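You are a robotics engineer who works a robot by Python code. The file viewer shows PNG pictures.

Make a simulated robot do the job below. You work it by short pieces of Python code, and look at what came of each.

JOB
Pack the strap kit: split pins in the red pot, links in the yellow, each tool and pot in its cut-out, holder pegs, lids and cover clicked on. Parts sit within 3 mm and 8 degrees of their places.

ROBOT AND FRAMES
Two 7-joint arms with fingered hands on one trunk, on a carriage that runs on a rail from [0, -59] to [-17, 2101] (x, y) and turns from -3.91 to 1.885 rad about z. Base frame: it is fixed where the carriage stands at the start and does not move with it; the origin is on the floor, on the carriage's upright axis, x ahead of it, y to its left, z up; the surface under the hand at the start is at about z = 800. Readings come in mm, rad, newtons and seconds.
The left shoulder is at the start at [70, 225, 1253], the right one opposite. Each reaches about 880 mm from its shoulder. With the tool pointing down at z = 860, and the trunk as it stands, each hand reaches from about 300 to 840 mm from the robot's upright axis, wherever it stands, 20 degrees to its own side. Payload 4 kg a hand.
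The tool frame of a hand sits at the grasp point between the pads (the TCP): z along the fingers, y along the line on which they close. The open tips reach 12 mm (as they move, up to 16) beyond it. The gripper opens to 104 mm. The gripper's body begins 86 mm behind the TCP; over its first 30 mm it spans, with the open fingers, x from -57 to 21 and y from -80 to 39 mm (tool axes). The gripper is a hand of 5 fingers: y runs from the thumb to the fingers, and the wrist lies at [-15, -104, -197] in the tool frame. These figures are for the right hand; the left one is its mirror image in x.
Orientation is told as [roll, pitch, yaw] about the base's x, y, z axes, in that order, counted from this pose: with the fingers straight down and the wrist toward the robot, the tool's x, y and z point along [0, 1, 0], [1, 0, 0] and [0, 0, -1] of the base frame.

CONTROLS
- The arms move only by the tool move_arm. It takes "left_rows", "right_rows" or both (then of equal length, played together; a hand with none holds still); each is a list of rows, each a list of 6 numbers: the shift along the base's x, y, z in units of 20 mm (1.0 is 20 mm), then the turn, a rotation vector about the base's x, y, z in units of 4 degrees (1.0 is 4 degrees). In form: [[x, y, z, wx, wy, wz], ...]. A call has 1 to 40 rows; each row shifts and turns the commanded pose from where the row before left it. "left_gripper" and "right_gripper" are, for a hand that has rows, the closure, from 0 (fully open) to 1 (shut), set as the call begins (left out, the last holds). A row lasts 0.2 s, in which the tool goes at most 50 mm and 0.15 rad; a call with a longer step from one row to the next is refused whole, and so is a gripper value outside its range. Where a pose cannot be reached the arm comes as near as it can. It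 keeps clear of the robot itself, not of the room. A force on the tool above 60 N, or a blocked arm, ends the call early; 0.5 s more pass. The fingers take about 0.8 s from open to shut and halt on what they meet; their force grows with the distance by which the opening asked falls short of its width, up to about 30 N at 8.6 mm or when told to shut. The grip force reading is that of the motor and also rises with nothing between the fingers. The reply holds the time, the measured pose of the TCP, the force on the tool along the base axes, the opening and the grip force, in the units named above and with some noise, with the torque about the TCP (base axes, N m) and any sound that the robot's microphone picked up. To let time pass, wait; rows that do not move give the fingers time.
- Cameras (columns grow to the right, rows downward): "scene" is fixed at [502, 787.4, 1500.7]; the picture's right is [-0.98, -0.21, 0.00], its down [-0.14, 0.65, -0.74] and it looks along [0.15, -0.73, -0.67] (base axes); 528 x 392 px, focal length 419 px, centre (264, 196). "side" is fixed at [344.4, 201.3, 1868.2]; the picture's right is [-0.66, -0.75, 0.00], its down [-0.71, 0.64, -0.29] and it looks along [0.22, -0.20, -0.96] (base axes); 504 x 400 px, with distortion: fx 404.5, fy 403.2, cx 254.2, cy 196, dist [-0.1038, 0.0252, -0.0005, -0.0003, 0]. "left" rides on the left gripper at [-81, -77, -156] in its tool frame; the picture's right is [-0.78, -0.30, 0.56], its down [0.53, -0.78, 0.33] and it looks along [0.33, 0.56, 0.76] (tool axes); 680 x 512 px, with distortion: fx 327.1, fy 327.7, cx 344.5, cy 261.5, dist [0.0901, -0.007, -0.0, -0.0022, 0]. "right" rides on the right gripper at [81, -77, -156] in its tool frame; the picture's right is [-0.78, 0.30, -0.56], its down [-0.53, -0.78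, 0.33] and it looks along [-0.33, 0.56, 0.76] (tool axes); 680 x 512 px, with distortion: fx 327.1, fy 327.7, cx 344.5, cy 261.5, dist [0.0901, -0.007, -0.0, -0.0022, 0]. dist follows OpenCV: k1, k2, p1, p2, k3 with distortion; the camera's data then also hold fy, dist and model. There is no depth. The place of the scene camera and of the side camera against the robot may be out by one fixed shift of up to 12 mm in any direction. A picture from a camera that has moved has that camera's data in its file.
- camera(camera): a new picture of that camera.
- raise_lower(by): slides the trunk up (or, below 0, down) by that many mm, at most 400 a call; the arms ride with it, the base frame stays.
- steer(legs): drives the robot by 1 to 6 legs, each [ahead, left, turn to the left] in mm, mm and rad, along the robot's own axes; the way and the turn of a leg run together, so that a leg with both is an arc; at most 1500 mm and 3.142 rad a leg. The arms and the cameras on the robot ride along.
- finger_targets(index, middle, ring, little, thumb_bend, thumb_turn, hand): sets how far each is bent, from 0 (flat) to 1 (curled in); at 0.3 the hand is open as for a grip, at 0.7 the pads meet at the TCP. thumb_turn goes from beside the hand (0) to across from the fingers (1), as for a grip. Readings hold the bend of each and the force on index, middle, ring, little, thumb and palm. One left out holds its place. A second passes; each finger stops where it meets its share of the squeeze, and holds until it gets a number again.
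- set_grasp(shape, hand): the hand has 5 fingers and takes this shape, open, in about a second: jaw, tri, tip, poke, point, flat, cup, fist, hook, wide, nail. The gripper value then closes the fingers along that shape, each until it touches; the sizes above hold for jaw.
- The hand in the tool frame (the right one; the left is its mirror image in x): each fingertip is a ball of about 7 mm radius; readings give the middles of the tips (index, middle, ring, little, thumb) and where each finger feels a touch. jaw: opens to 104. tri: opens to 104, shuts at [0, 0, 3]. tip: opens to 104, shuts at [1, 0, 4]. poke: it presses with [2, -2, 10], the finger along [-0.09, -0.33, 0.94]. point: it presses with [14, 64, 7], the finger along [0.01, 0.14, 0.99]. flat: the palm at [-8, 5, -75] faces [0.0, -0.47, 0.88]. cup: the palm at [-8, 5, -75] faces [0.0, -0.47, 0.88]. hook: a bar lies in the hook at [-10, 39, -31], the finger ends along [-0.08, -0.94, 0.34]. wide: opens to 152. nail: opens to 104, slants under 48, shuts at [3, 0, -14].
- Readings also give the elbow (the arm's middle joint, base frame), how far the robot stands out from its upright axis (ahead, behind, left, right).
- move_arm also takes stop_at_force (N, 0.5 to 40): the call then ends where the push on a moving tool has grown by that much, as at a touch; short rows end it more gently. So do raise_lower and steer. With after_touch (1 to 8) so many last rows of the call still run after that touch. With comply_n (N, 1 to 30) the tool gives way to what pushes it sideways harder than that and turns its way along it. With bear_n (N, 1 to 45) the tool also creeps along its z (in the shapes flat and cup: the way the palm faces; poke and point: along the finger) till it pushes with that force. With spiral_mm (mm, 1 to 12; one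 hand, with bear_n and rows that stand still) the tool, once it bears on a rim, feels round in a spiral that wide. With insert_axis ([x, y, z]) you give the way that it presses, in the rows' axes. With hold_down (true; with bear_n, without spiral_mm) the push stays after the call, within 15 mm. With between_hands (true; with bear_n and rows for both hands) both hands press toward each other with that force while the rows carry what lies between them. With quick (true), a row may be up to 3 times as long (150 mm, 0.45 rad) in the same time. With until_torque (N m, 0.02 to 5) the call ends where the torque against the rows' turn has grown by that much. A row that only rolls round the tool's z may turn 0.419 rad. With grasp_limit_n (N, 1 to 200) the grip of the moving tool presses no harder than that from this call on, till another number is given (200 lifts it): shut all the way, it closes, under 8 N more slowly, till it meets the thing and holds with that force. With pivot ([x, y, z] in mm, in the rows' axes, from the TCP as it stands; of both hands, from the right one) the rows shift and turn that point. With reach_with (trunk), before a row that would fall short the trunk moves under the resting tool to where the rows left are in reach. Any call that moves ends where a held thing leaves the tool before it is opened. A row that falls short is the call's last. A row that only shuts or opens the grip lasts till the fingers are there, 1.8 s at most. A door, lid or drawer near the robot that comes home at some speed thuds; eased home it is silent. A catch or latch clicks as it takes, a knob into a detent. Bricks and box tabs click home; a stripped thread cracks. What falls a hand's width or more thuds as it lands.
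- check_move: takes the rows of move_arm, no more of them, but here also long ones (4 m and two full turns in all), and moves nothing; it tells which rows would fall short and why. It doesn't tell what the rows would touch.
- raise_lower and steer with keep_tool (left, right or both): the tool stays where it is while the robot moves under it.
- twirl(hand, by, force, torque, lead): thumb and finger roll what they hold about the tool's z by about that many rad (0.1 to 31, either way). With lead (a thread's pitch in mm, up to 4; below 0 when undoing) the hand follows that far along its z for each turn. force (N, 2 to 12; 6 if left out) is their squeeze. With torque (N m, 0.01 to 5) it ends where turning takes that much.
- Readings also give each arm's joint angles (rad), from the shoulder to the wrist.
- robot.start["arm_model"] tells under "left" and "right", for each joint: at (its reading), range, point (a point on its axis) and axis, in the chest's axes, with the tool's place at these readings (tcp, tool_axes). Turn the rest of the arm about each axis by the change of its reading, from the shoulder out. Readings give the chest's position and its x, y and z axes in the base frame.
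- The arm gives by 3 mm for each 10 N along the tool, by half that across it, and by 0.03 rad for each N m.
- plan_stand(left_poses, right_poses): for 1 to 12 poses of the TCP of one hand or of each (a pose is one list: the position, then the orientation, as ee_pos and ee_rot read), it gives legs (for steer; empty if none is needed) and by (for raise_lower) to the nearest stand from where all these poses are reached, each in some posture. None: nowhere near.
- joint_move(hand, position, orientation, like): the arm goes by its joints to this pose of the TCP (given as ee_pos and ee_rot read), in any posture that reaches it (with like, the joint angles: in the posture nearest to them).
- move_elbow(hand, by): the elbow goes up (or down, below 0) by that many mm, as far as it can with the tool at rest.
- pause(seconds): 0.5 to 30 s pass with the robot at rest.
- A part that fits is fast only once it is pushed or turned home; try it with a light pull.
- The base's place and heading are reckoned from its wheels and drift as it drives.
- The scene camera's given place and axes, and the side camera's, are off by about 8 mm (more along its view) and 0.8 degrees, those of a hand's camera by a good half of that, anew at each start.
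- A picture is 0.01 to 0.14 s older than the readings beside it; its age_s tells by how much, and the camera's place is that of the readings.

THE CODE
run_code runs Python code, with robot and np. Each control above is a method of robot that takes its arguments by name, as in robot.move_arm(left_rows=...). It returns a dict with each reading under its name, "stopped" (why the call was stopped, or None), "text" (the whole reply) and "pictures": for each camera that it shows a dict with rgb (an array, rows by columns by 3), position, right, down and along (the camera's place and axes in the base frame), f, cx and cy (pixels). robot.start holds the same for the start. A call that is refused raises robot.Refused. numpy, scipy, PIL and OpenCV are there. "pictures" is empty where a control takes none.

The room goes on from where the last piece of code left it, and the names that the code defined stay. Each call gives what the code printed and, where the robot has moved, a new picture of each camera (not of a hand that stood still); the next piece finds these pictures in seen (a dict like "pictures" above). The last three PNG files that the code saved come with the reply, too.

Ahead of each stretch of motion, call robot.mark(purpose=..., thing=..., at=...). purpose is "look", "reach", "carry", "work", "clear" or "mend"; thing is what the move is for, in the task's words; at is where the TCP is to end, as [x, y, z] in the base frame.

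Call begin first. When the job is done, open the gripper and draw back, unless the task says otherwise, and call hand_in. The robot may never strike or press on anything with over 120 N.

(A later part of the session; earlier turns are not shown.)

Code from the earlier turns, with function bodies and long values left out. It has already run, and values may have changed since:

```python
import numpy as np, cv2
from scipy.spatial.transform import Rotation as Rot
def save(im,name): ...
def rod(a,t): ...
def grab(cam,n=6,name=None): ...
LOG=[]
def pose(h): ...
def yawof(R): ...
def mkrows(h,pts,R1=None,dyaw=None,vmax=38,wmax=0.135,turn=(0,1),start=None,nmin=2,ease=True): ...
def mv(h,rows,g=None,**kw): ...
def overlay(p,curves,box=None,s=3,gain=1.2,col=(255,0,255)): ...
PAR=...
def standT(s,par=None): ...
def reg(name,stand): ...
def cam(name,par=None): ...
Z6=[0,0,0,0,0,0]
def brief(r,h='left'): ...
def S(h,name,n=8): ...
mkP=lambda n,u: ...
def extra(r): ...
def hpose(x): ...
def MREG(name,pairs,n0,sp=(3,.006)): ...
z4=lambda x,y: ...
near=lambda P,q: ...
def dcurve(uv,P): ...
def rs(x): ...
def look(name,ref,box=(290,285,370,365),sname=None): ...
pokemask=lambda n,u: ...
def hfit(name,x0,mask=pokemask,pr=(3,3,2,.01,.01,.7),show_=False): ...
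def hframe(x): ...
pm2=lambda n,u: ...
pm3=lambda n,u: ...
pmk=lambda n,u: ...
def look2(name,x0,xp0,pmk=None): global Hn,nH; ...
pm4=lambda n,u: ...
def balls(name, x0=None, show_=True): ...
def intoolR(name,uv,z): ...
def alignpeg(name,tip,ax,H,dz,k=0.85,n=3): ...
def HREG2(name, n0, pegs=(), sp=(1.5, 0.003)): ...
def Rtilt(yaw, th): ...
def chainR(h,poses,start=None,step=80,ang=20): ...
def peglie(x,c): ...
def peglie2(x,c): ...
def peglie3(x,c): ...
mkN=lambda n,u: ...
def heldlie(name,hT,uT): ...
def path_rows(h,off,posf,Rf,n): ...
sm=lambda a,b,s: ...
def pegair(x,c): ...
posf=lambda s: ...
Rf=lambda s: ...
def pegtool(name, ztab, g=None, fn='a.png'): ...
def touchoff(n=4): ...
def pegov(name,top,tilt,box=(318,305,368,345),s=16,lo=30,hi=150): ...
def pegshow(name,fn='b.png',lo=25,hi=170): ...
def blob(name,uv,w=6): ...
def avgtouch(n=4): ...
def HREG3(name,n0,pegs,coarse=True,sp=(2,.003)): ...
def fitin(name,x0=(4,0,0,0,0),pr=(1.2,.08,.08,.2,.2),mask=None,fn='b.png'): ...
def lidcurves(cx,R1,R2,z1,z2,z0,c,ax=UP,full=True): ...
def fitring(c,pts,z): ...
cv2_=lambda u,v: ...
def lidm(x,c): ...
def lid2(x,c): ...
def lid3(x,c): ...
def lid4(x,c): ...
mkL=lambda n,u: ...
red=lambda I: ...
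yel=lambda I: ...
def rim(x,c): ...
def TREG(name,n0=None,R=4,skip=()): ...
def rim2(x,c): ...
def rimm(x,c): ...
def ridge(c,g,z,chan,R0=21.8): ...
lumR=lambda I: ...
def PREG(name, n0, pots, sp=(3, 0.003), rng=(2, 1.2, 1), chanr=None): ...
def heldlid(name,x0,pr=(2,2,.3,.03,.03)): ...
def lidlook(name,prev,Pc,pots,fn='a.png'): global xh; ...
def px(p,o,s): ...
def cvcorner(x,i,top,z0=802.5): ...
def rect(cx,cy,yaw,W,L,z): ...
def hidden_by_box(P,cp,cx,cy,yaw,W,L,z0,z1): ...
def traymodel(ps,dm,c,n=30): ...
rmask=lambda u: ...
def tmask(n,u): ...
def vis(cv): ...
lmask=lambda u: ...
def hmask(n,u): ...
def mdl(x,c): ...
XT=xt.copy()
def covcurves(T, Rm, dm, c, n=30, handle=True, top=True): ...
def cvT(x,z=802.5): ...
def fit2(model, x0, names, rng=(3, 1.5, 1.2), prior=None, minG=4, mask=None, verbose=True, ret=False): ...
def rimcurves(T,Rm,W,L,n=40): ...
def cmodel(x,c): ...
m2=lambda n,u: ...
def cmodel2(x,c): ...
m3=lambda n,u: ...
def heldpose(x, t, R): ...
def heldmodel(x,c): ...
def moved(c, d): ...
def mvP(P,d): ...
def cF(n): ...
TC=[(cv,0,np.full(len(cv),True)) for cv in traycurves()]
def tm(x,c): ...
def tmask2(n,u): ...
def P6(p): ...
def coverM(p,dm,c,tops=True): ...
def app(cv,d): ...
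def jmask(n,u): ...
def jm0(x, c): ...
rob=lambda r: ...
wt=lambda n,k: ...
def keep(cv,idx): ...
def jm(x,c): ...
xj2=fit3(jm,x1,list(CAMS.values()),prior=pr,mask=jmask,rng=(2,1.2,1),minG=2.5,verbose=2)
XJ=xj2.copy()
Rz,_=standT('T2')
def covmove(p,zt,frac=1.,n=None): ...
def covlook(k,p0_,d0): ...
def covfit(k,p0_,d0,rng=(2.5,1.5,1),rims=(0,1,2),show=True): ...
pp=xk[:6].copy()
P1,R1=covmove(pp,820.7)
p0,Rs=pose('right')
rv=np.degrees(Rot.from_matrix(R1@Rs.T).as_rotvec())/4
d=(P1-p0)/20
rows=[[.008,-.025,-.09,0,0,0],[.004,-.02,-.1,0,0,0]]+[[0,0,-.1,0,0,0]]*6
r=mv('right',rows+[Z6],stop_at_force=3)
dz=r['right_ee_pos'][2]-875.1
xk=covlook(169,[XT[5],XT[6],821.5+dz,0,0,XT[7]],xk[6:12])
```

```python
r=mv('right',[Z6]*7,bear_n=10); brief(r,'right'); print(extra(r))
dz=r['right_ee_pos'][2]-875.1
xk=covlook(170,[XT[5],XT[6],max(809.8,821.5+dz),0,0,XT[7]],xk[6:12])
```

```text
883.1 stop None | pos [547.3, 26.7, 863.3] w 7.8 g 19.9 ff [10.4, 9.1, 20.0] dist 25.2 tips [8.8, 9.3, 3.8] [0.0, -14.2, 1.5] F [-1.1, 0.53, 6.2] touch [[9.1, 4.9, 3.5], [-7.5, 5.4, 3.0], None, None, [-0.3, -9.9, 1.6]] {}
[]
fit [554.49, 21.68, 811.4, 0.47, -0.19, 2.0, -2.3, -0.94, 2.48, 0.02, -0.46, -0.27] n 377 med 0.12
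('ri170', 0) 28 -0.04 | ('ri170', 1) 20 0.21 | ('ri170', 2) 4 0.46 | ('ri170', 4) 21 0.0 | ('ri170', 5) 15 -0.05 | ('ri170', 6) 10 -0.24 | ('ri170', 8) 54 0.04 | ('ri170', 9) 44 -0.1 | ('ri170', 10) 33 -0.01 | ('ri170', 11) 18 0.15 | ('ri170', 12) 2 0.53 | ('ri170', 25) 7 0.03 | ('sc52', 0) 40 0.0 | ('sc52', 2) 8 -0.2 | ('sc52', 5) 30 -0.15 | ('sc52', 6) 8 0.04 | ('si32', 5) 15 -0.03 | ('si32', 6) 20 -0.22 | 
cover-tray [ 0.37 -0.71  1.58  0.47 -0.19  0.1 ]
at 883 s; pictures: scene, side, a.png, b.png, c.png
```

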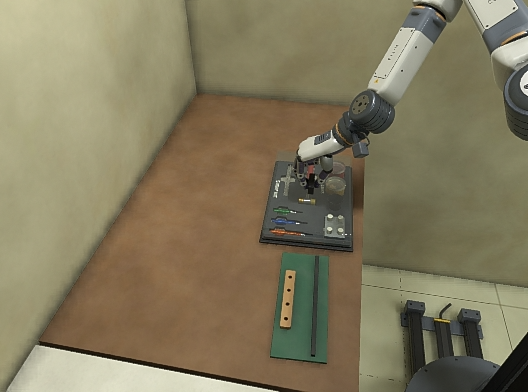

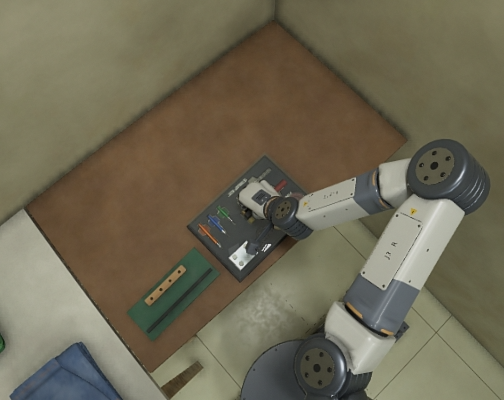

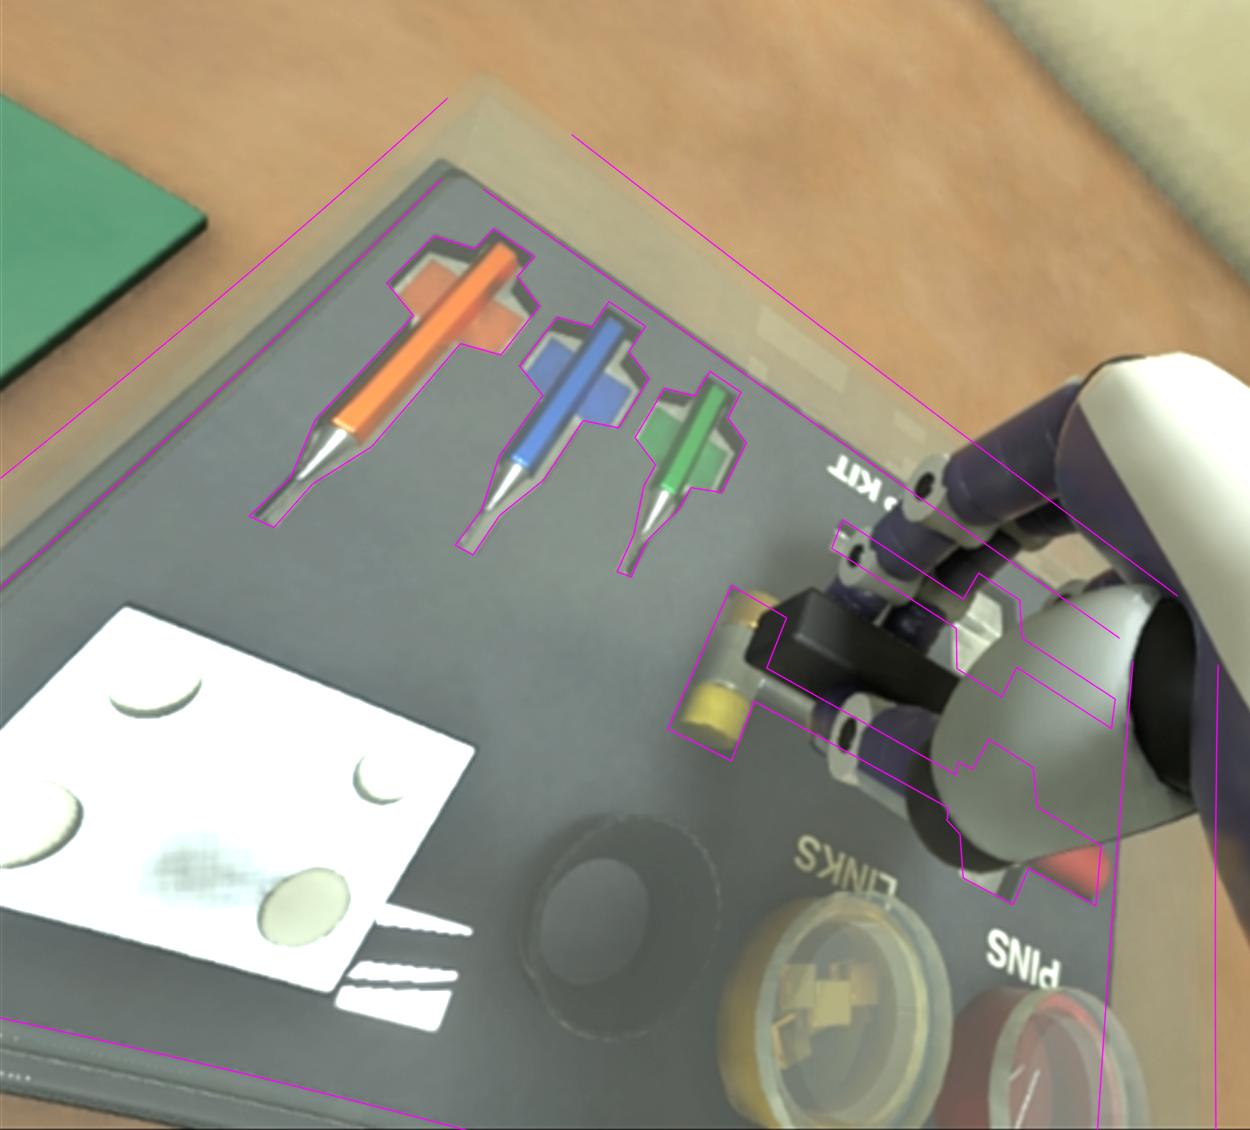

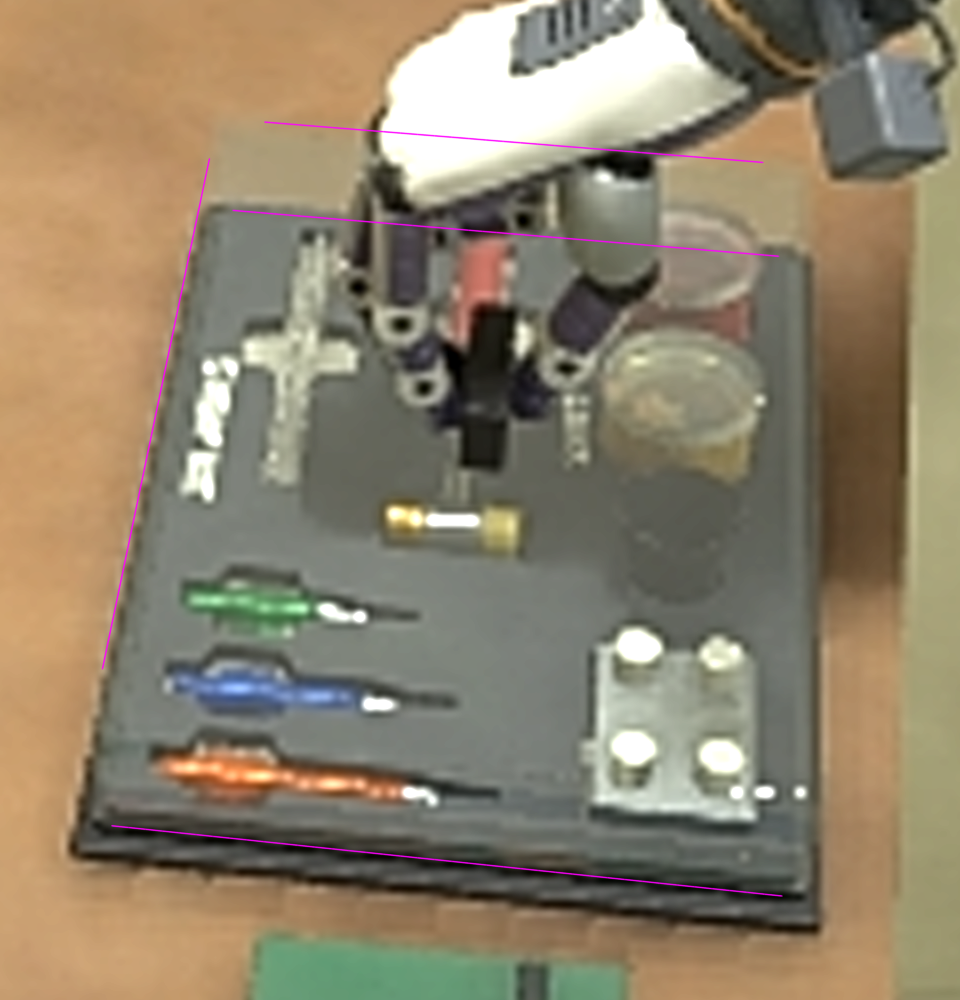

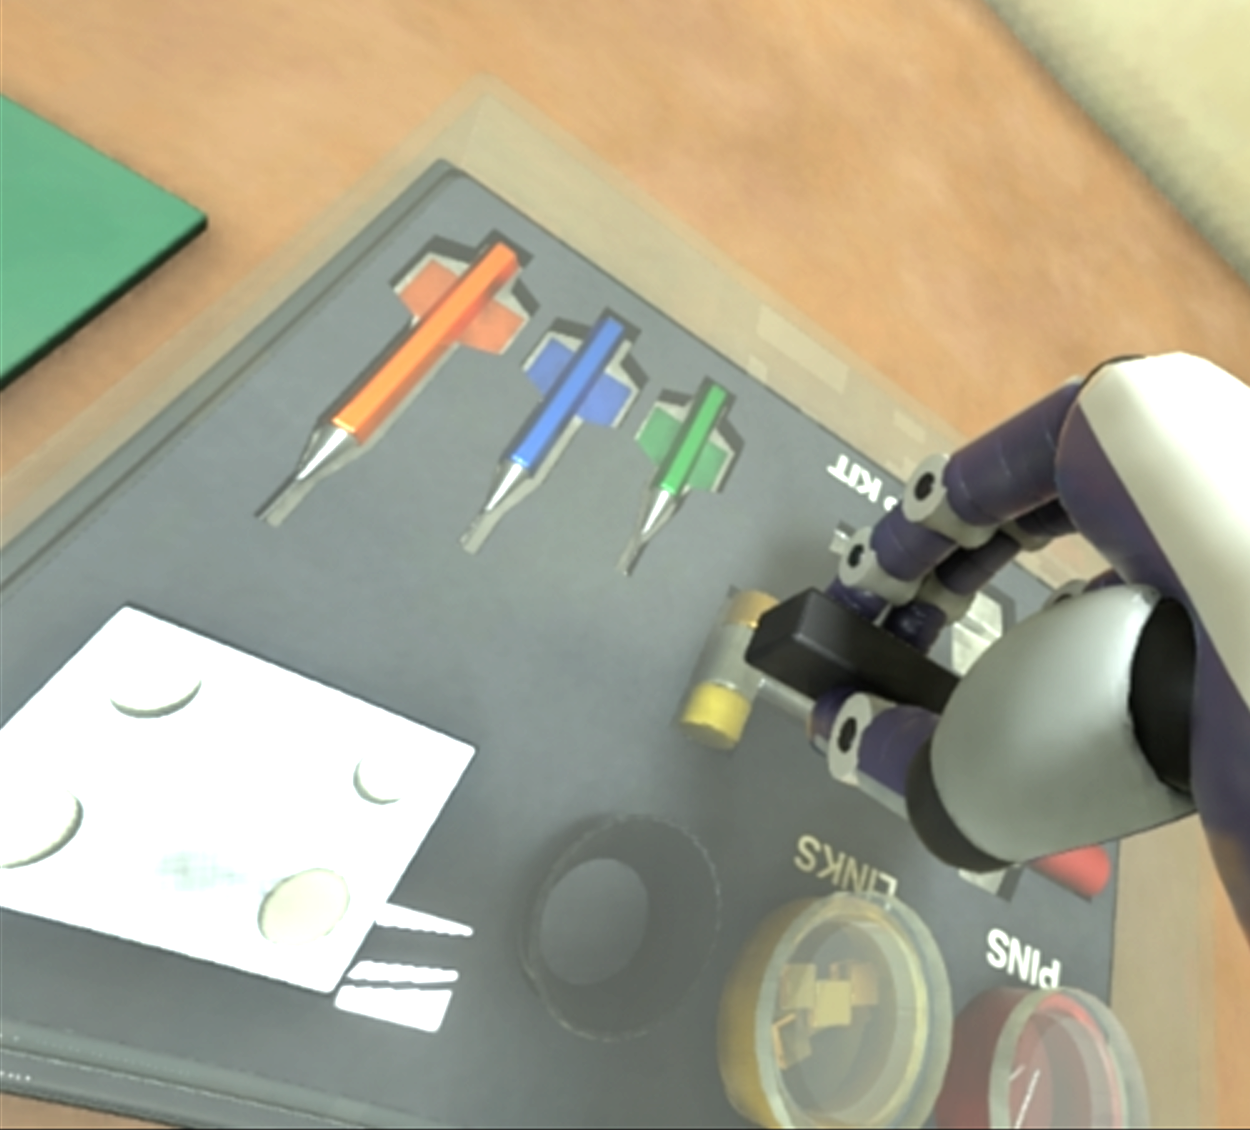

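```python
r=mv('right',[Z6]*8,bear_n=22); brief(r,'right'); print(extra(r),r['right_moment'])
xk=covlook(171,xk[:6]-[0,0,.7,0,0,0],xk[6:12])
```

```text
884.9 stop None | pos [547.4, 26.0, 862.7] w 8.7 g 20.3 ff [11.4, 9.9, 22.5] dist 25.2 tips [8.8, 9.3, 3.8] [0.0, -14.2, 1.5] F [-1.33, 0.32, 16.66] touch [[9.0, 4.0, 3.9], [-8.8, 4.6, 2.8], None, None, [0.6, -8.6, 1.8]] {}
[] [0.02, 0.06, -0.02]
fit [554.28, 21.75, 811.37, 0.49, -0.16, 1.95, -1.92, -1.3, 2.13, 0.05, -0.69, -0.33] n 378 med 0.11
('ri171', 0) 28 -0.02 | ('ri171', 1) 20 0.17 | ('ri171', 2) 3 0.57 | ('ri171', 4) 21 -0.04 | ('ri171', 5) 15 -0.05 | ('ri171', 6) 10 -0.06 | ('ri171', 8) 54 0.04 | ('ri171', 9) 43 -0.13 | ('ri171', 10) 35 -0.01 | ('ri171', 11) 20 0.0 | ('ri171', 12) 2 0.53 | ('ri171', 25) 7 -0.05 | ('sc53', 0) 40 0.02 | ('sc53', 2) 8 -0.18 | ('sc53', 5) 30 -0.12 | ('sc53', 6) 9 0.19 | ('si33', 5) 13 -0.01 | ('si33', 6) 20 -0.21 | 
cover-tray [ 0.16 -0.64  1.54  0.49 -0.16  0.06]
at 885 s; pictures: scene, side, a.png, b.png, c.png
```

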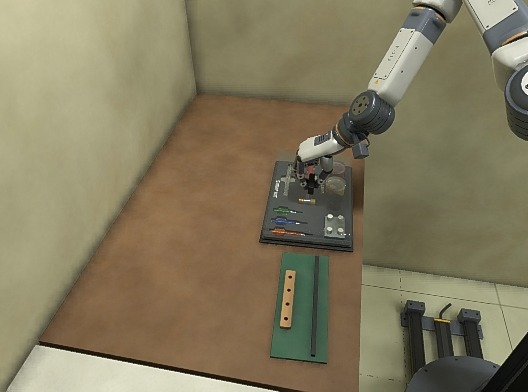

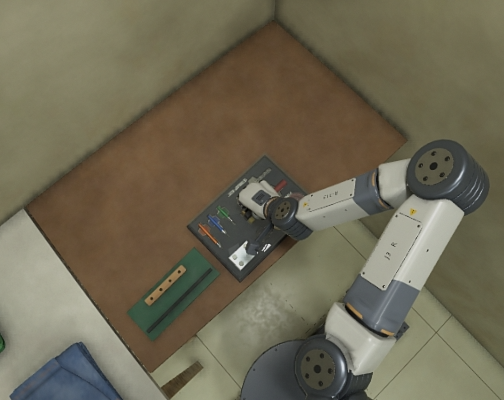

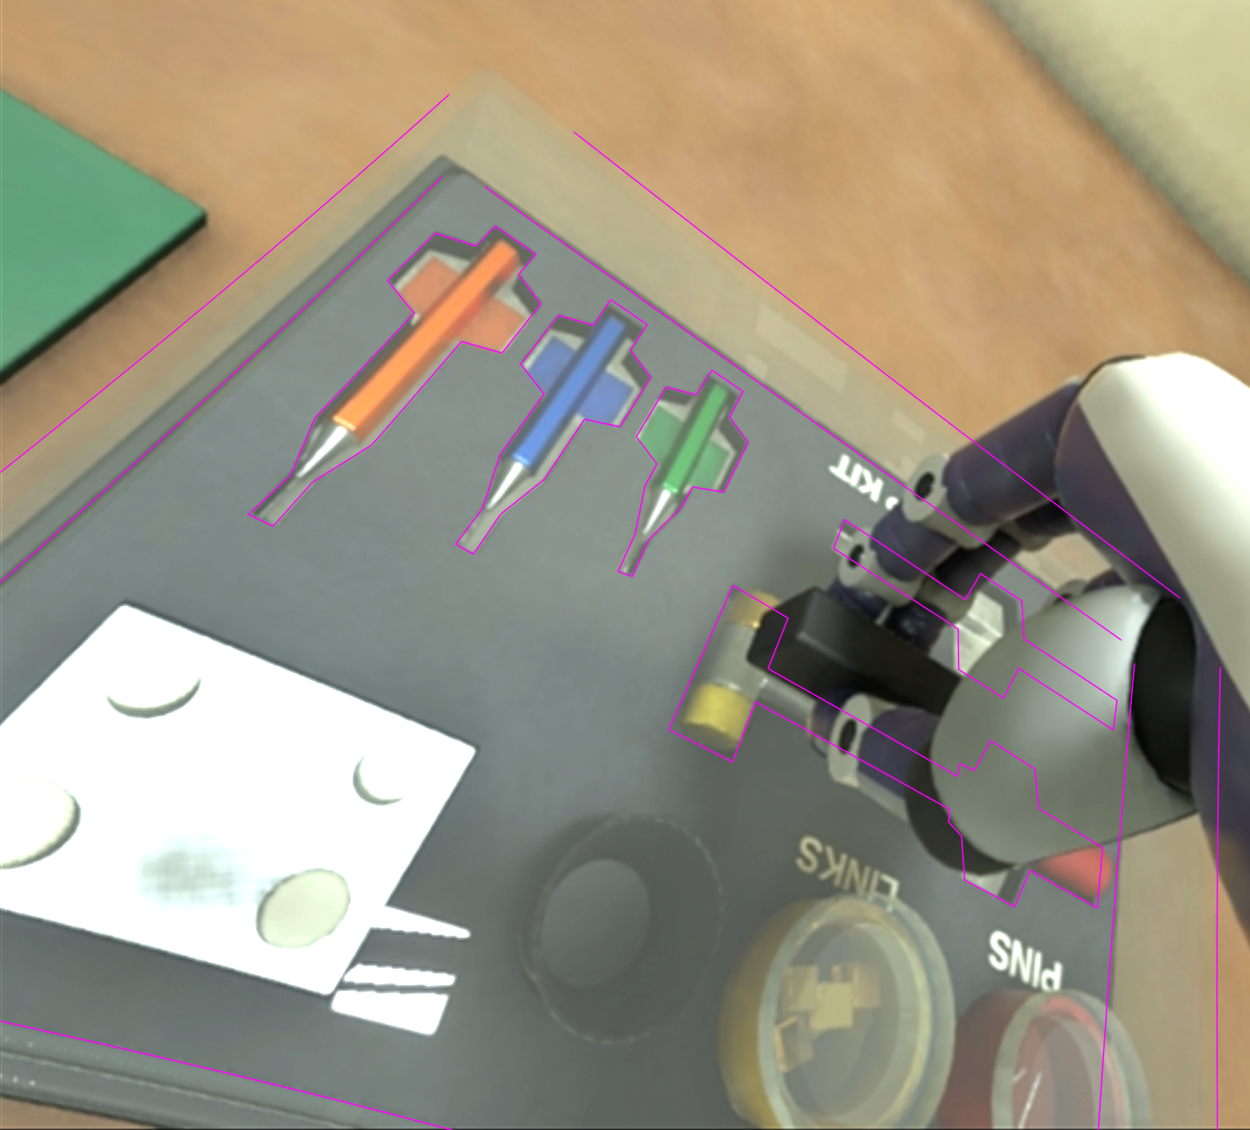

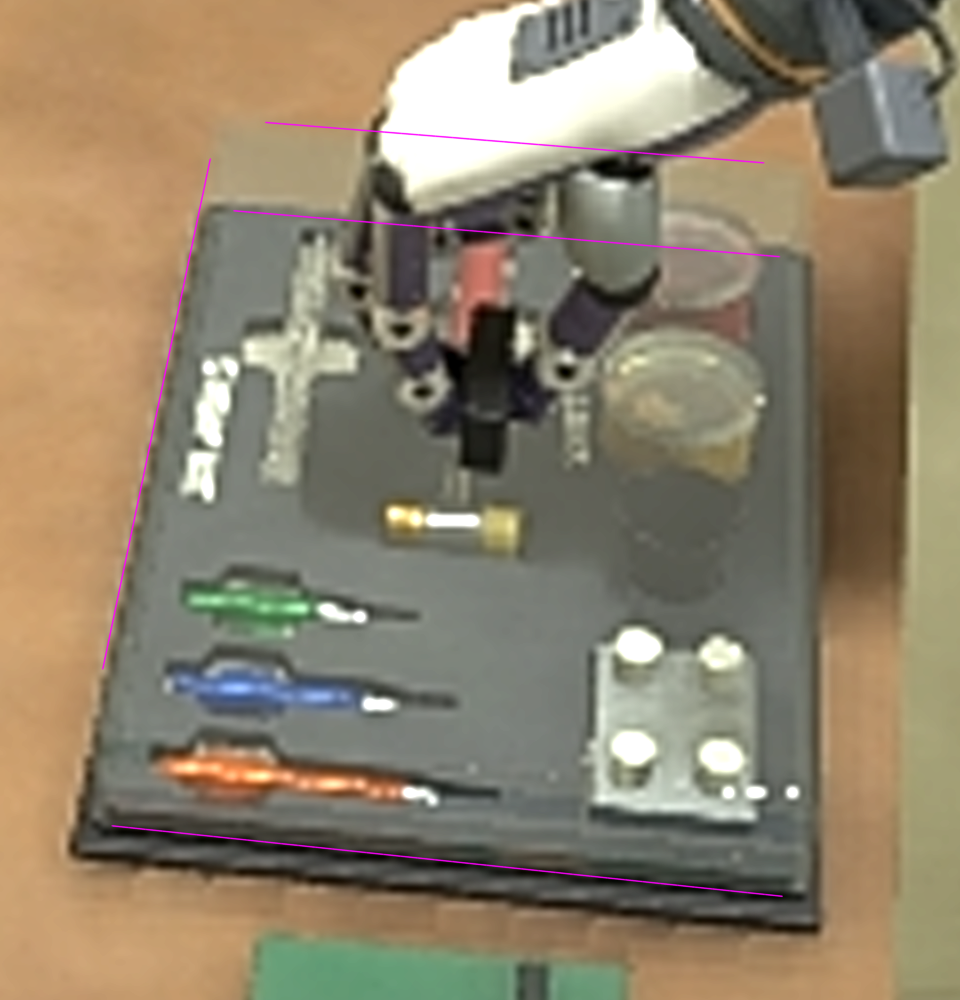

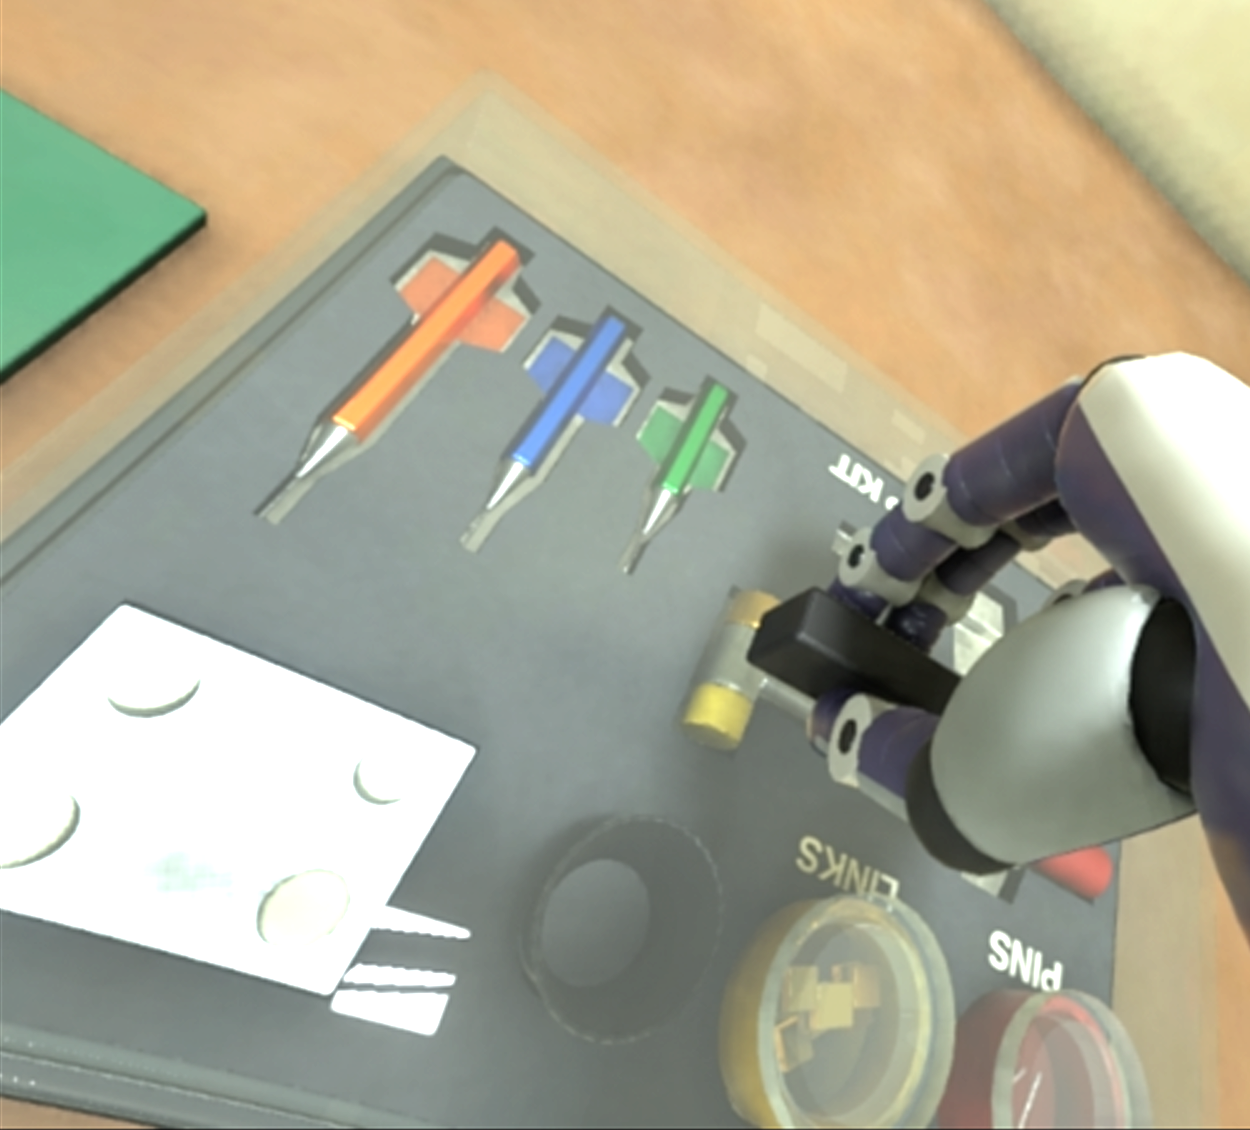

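```python
for i,l in enumerate(LOG):
    if l.get('heard'):
        for q in LOG[i-2:i+2]: print(q['t'],q['right_ee_pos'],q.get('right_mean force',q['right_ft_force']),q.get('heard'),str(q['stopped'])[:30])
        print()
c=cam('ri171')
save(overlay(c,[],box=(120,90,240,200),s=8,gain=1.5),'a.png')
save(overlay(c,[],box=(0,440,200,512),s=7,gain=1.8),'b.png')
save(np.vstack([overlay(cam(n),[],box=(255,228,360,258),s=12,gain=2.0) for n in ('sc47','sc50','sc53')]),'c.png')
```

```text
350.6 [532.4, -240.6, 938.8] [-0.05, 0.14, 0.17] None None
355.9 [532.4, -240.6, 938.7] [0.0, 0.3, -0.6] None None
357.5 [532.4, -240.6, 938.7] [-0.6, 0.0, -1.0] thud stopped in row 4 (left hand): 
361.1 [532.4, -240.6, 938.8] [0.6, 1.0, -0.2] None None

662.8 [467.1, 133.3, 851.1] [0.2, 0.0, 0.9] None None
664.8 [466.8, 135.4, 848.3] [0.01, 1.3, 10.62] None None
666.9 [466.8, 134.6, 844.5] [0.21, 1.99, 10.06] snap None
669.4 [442.2, 371.0, 847.2] [-0.2, 0.3, -0.5] None None

729.6 [479.5, 115.0, 850.7] [-0.15, -0.02, 3.11] None None
731.1 [481.2, 111.4, 849.5] [-0.69, -0.2, 2.86] None None
733.4 [481.8, 112.4, 845.2] [-1.52, -0.95, 10.03] snap None
737.2 [837.7, 302.0, 832.2] [0.5, 0.9, -0.2] None None

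792.2 [506.9, 153.8, 850.8] [0.2, -0.7, 1.3] None None
793.5 [505.5, 155.5, 850.4] [0.3, 0.0, 0.0] None stopped in row 4 (right hand):
795.2 [504.7, 155.4, 847.9] [0.08, -0.91, 11.66] snap None
799.3 [874.3, 387.2, 840.7] [0.6, 0.3, 0.6] None None

816.3 [508.1, 113.6, 854.5] [0.2, 0.2, 0.1] None None
818.0 [509.1, 111.3, 849.9] [0.9, -0.5, 0.8] None stopped in row 6 (right hand):
820.3 [508.4, 112.4, 845.8] [-0.14, -0.86, 12.48] snap None
821.7 [559.9, 122.1, 889.4] [0.2, 0.3, 0.3] None None

834.4 [495.0, -84.1, 846.8] [0.5, -0.3, -0.2] None None
835.6 [494.8, -84.1, 844.6] [0.1, -0.7, -0.6] None stopped in row 3 (right hand):
837.0 [495.9, -82.2, 839.9] [-0.1, -0.1, 1.64] snap None
838.7 [493.8, -82.7, 839.0] [-0.05, -0.13, 11.07] None None

854.9 [491.7, -19.3, 862.0] [-0.3, 0.3, 0.6] None None
856.0 [490.5, -15.0, 845.4] [-0.4, 0.3, 0.9] None None
857.7 [490.2, -15.8, 842.5] [0.5, -0.7, 0.3] snap stopped in row 6 (right hand):
859.5 [491.1, -15.4, 838.7] [0.17, -0.56, 11.03] None None
at 885 s; pictures: a.png, b.png, c.png
```

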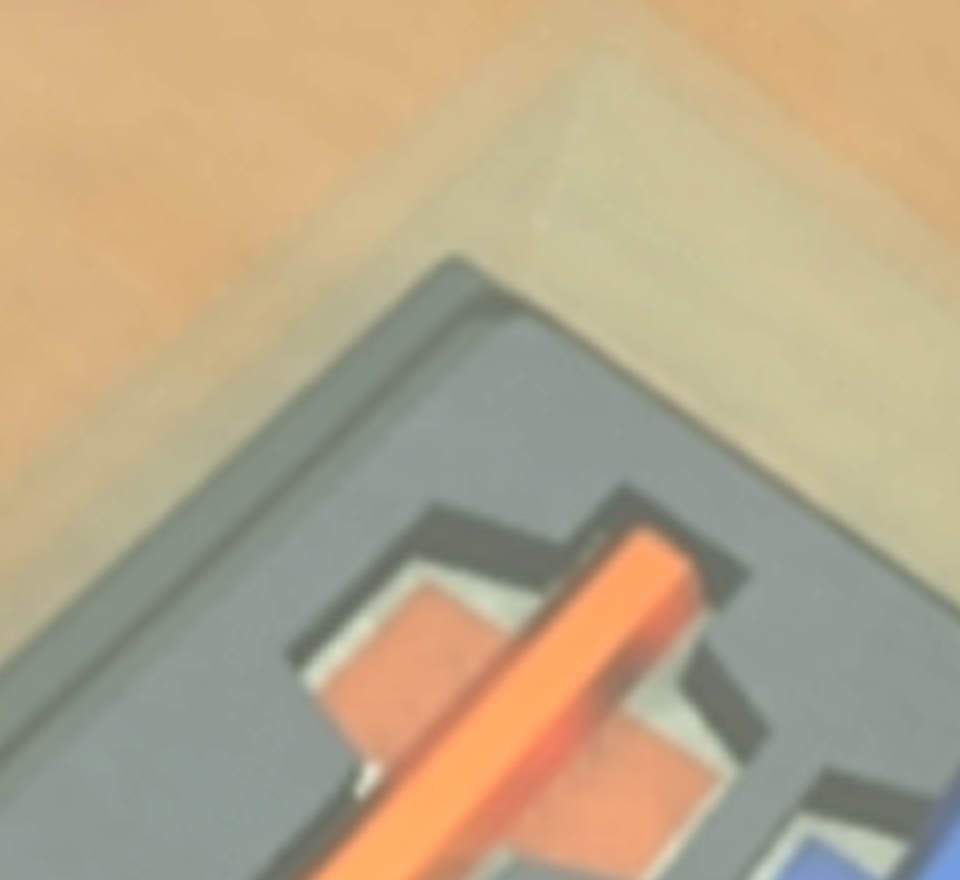

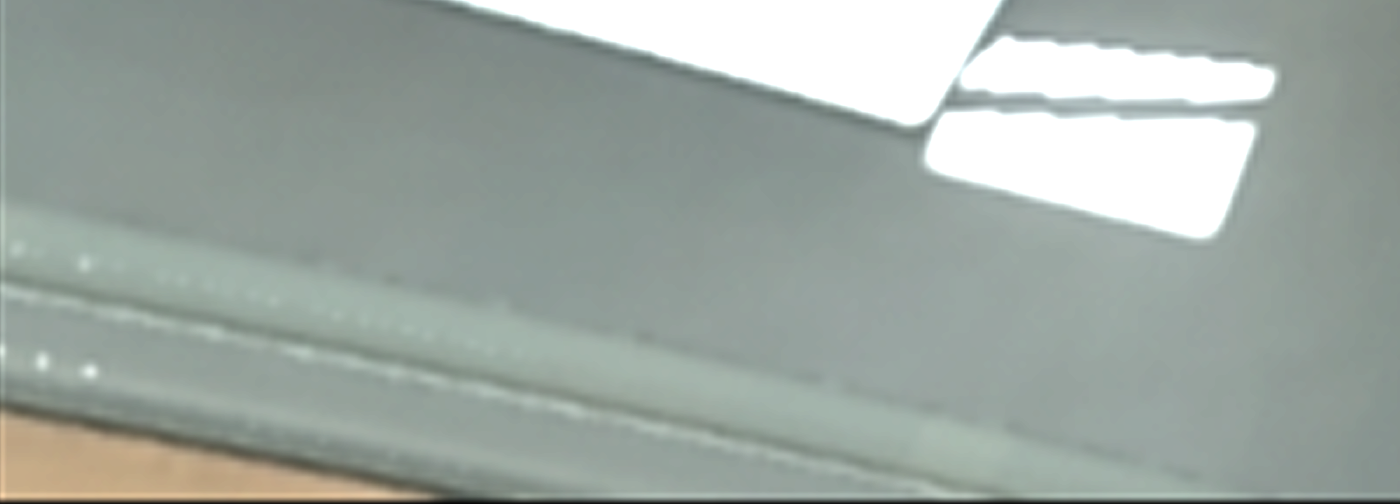

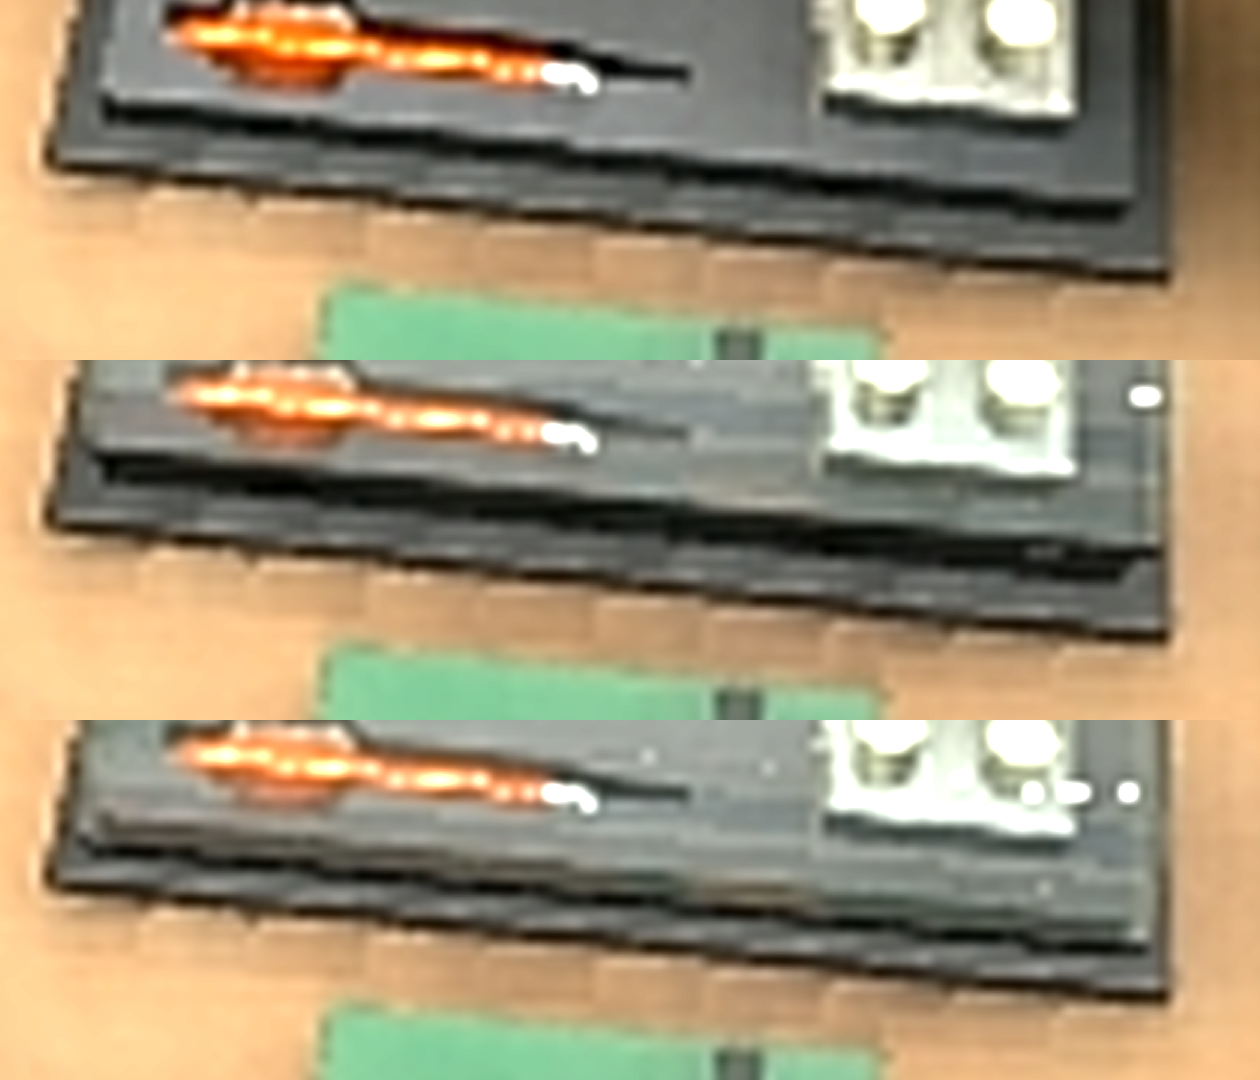

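```python
r=mv('right',[Z6]*8,g=1,grasp_limit_n=30,bear_n=32); brief(r,'right'); print(extra(r),r['right_moment'],r['right_ft_force'])
xk=covlook(172,xk[:6]-[0,0,1.,0,0,0],xk[6:12])
```

```text
886.7 stop None | pos [549.0, 27.5, 861.0] w 8.4 g 30.5 ff [17.7, 16.5, 36.5] dist 23.8 tips [8.0, 8.5, 4.3] [1.3, -14.3, 2.9] F [-1.96, -0.79, 26.83] touch [[7.6, 4.7, 4.1], [-5.6, 5.6, 2.0], None, None, [1.1, -9.0, 2.3]] {'heard': 'snap'}
['heard: snap'] [-0.03, 0.13, -0.06] [-2.4, -1.1, 29.3]
fit [554.03, 21.96, 810.62, 0.53, -0.02, 2.01, -1.41, -0.38, 2.29, 0.07, -0.77, -0.19] n 357 med 0.08
('ri172', 0) 28 0.0 | ('ri172', 1) 20 0.17 | ('ri172', 2) 3 0.46 | ('ri172', 4) 20 -0.05 | ('ri172', 5) 15 -0.08 | ('ri172', 6) 10 0.01 | ('ri172', 8) 53 0.02 | ('ri172', 9) 42 -0.11 | ('ri172', 10) 34 0.01 | ('ri172', 11) 18 0.16 | ('ri172', 25) 7 0.06 | ('sc54', 0) 40 -0.01 | ('sc54', 2) 9 -0.04 | ('sc54', 5) 30 -0.06 | ('sc54', 6) 8 0.05 | ('si34', 6) 20 -0.3 | 
cover-tray [-0.09 -0.43  0.8   0.53 -0.02  0.11]
at 887 s; pictures: scene, side, a.png, b.png, c.png
```

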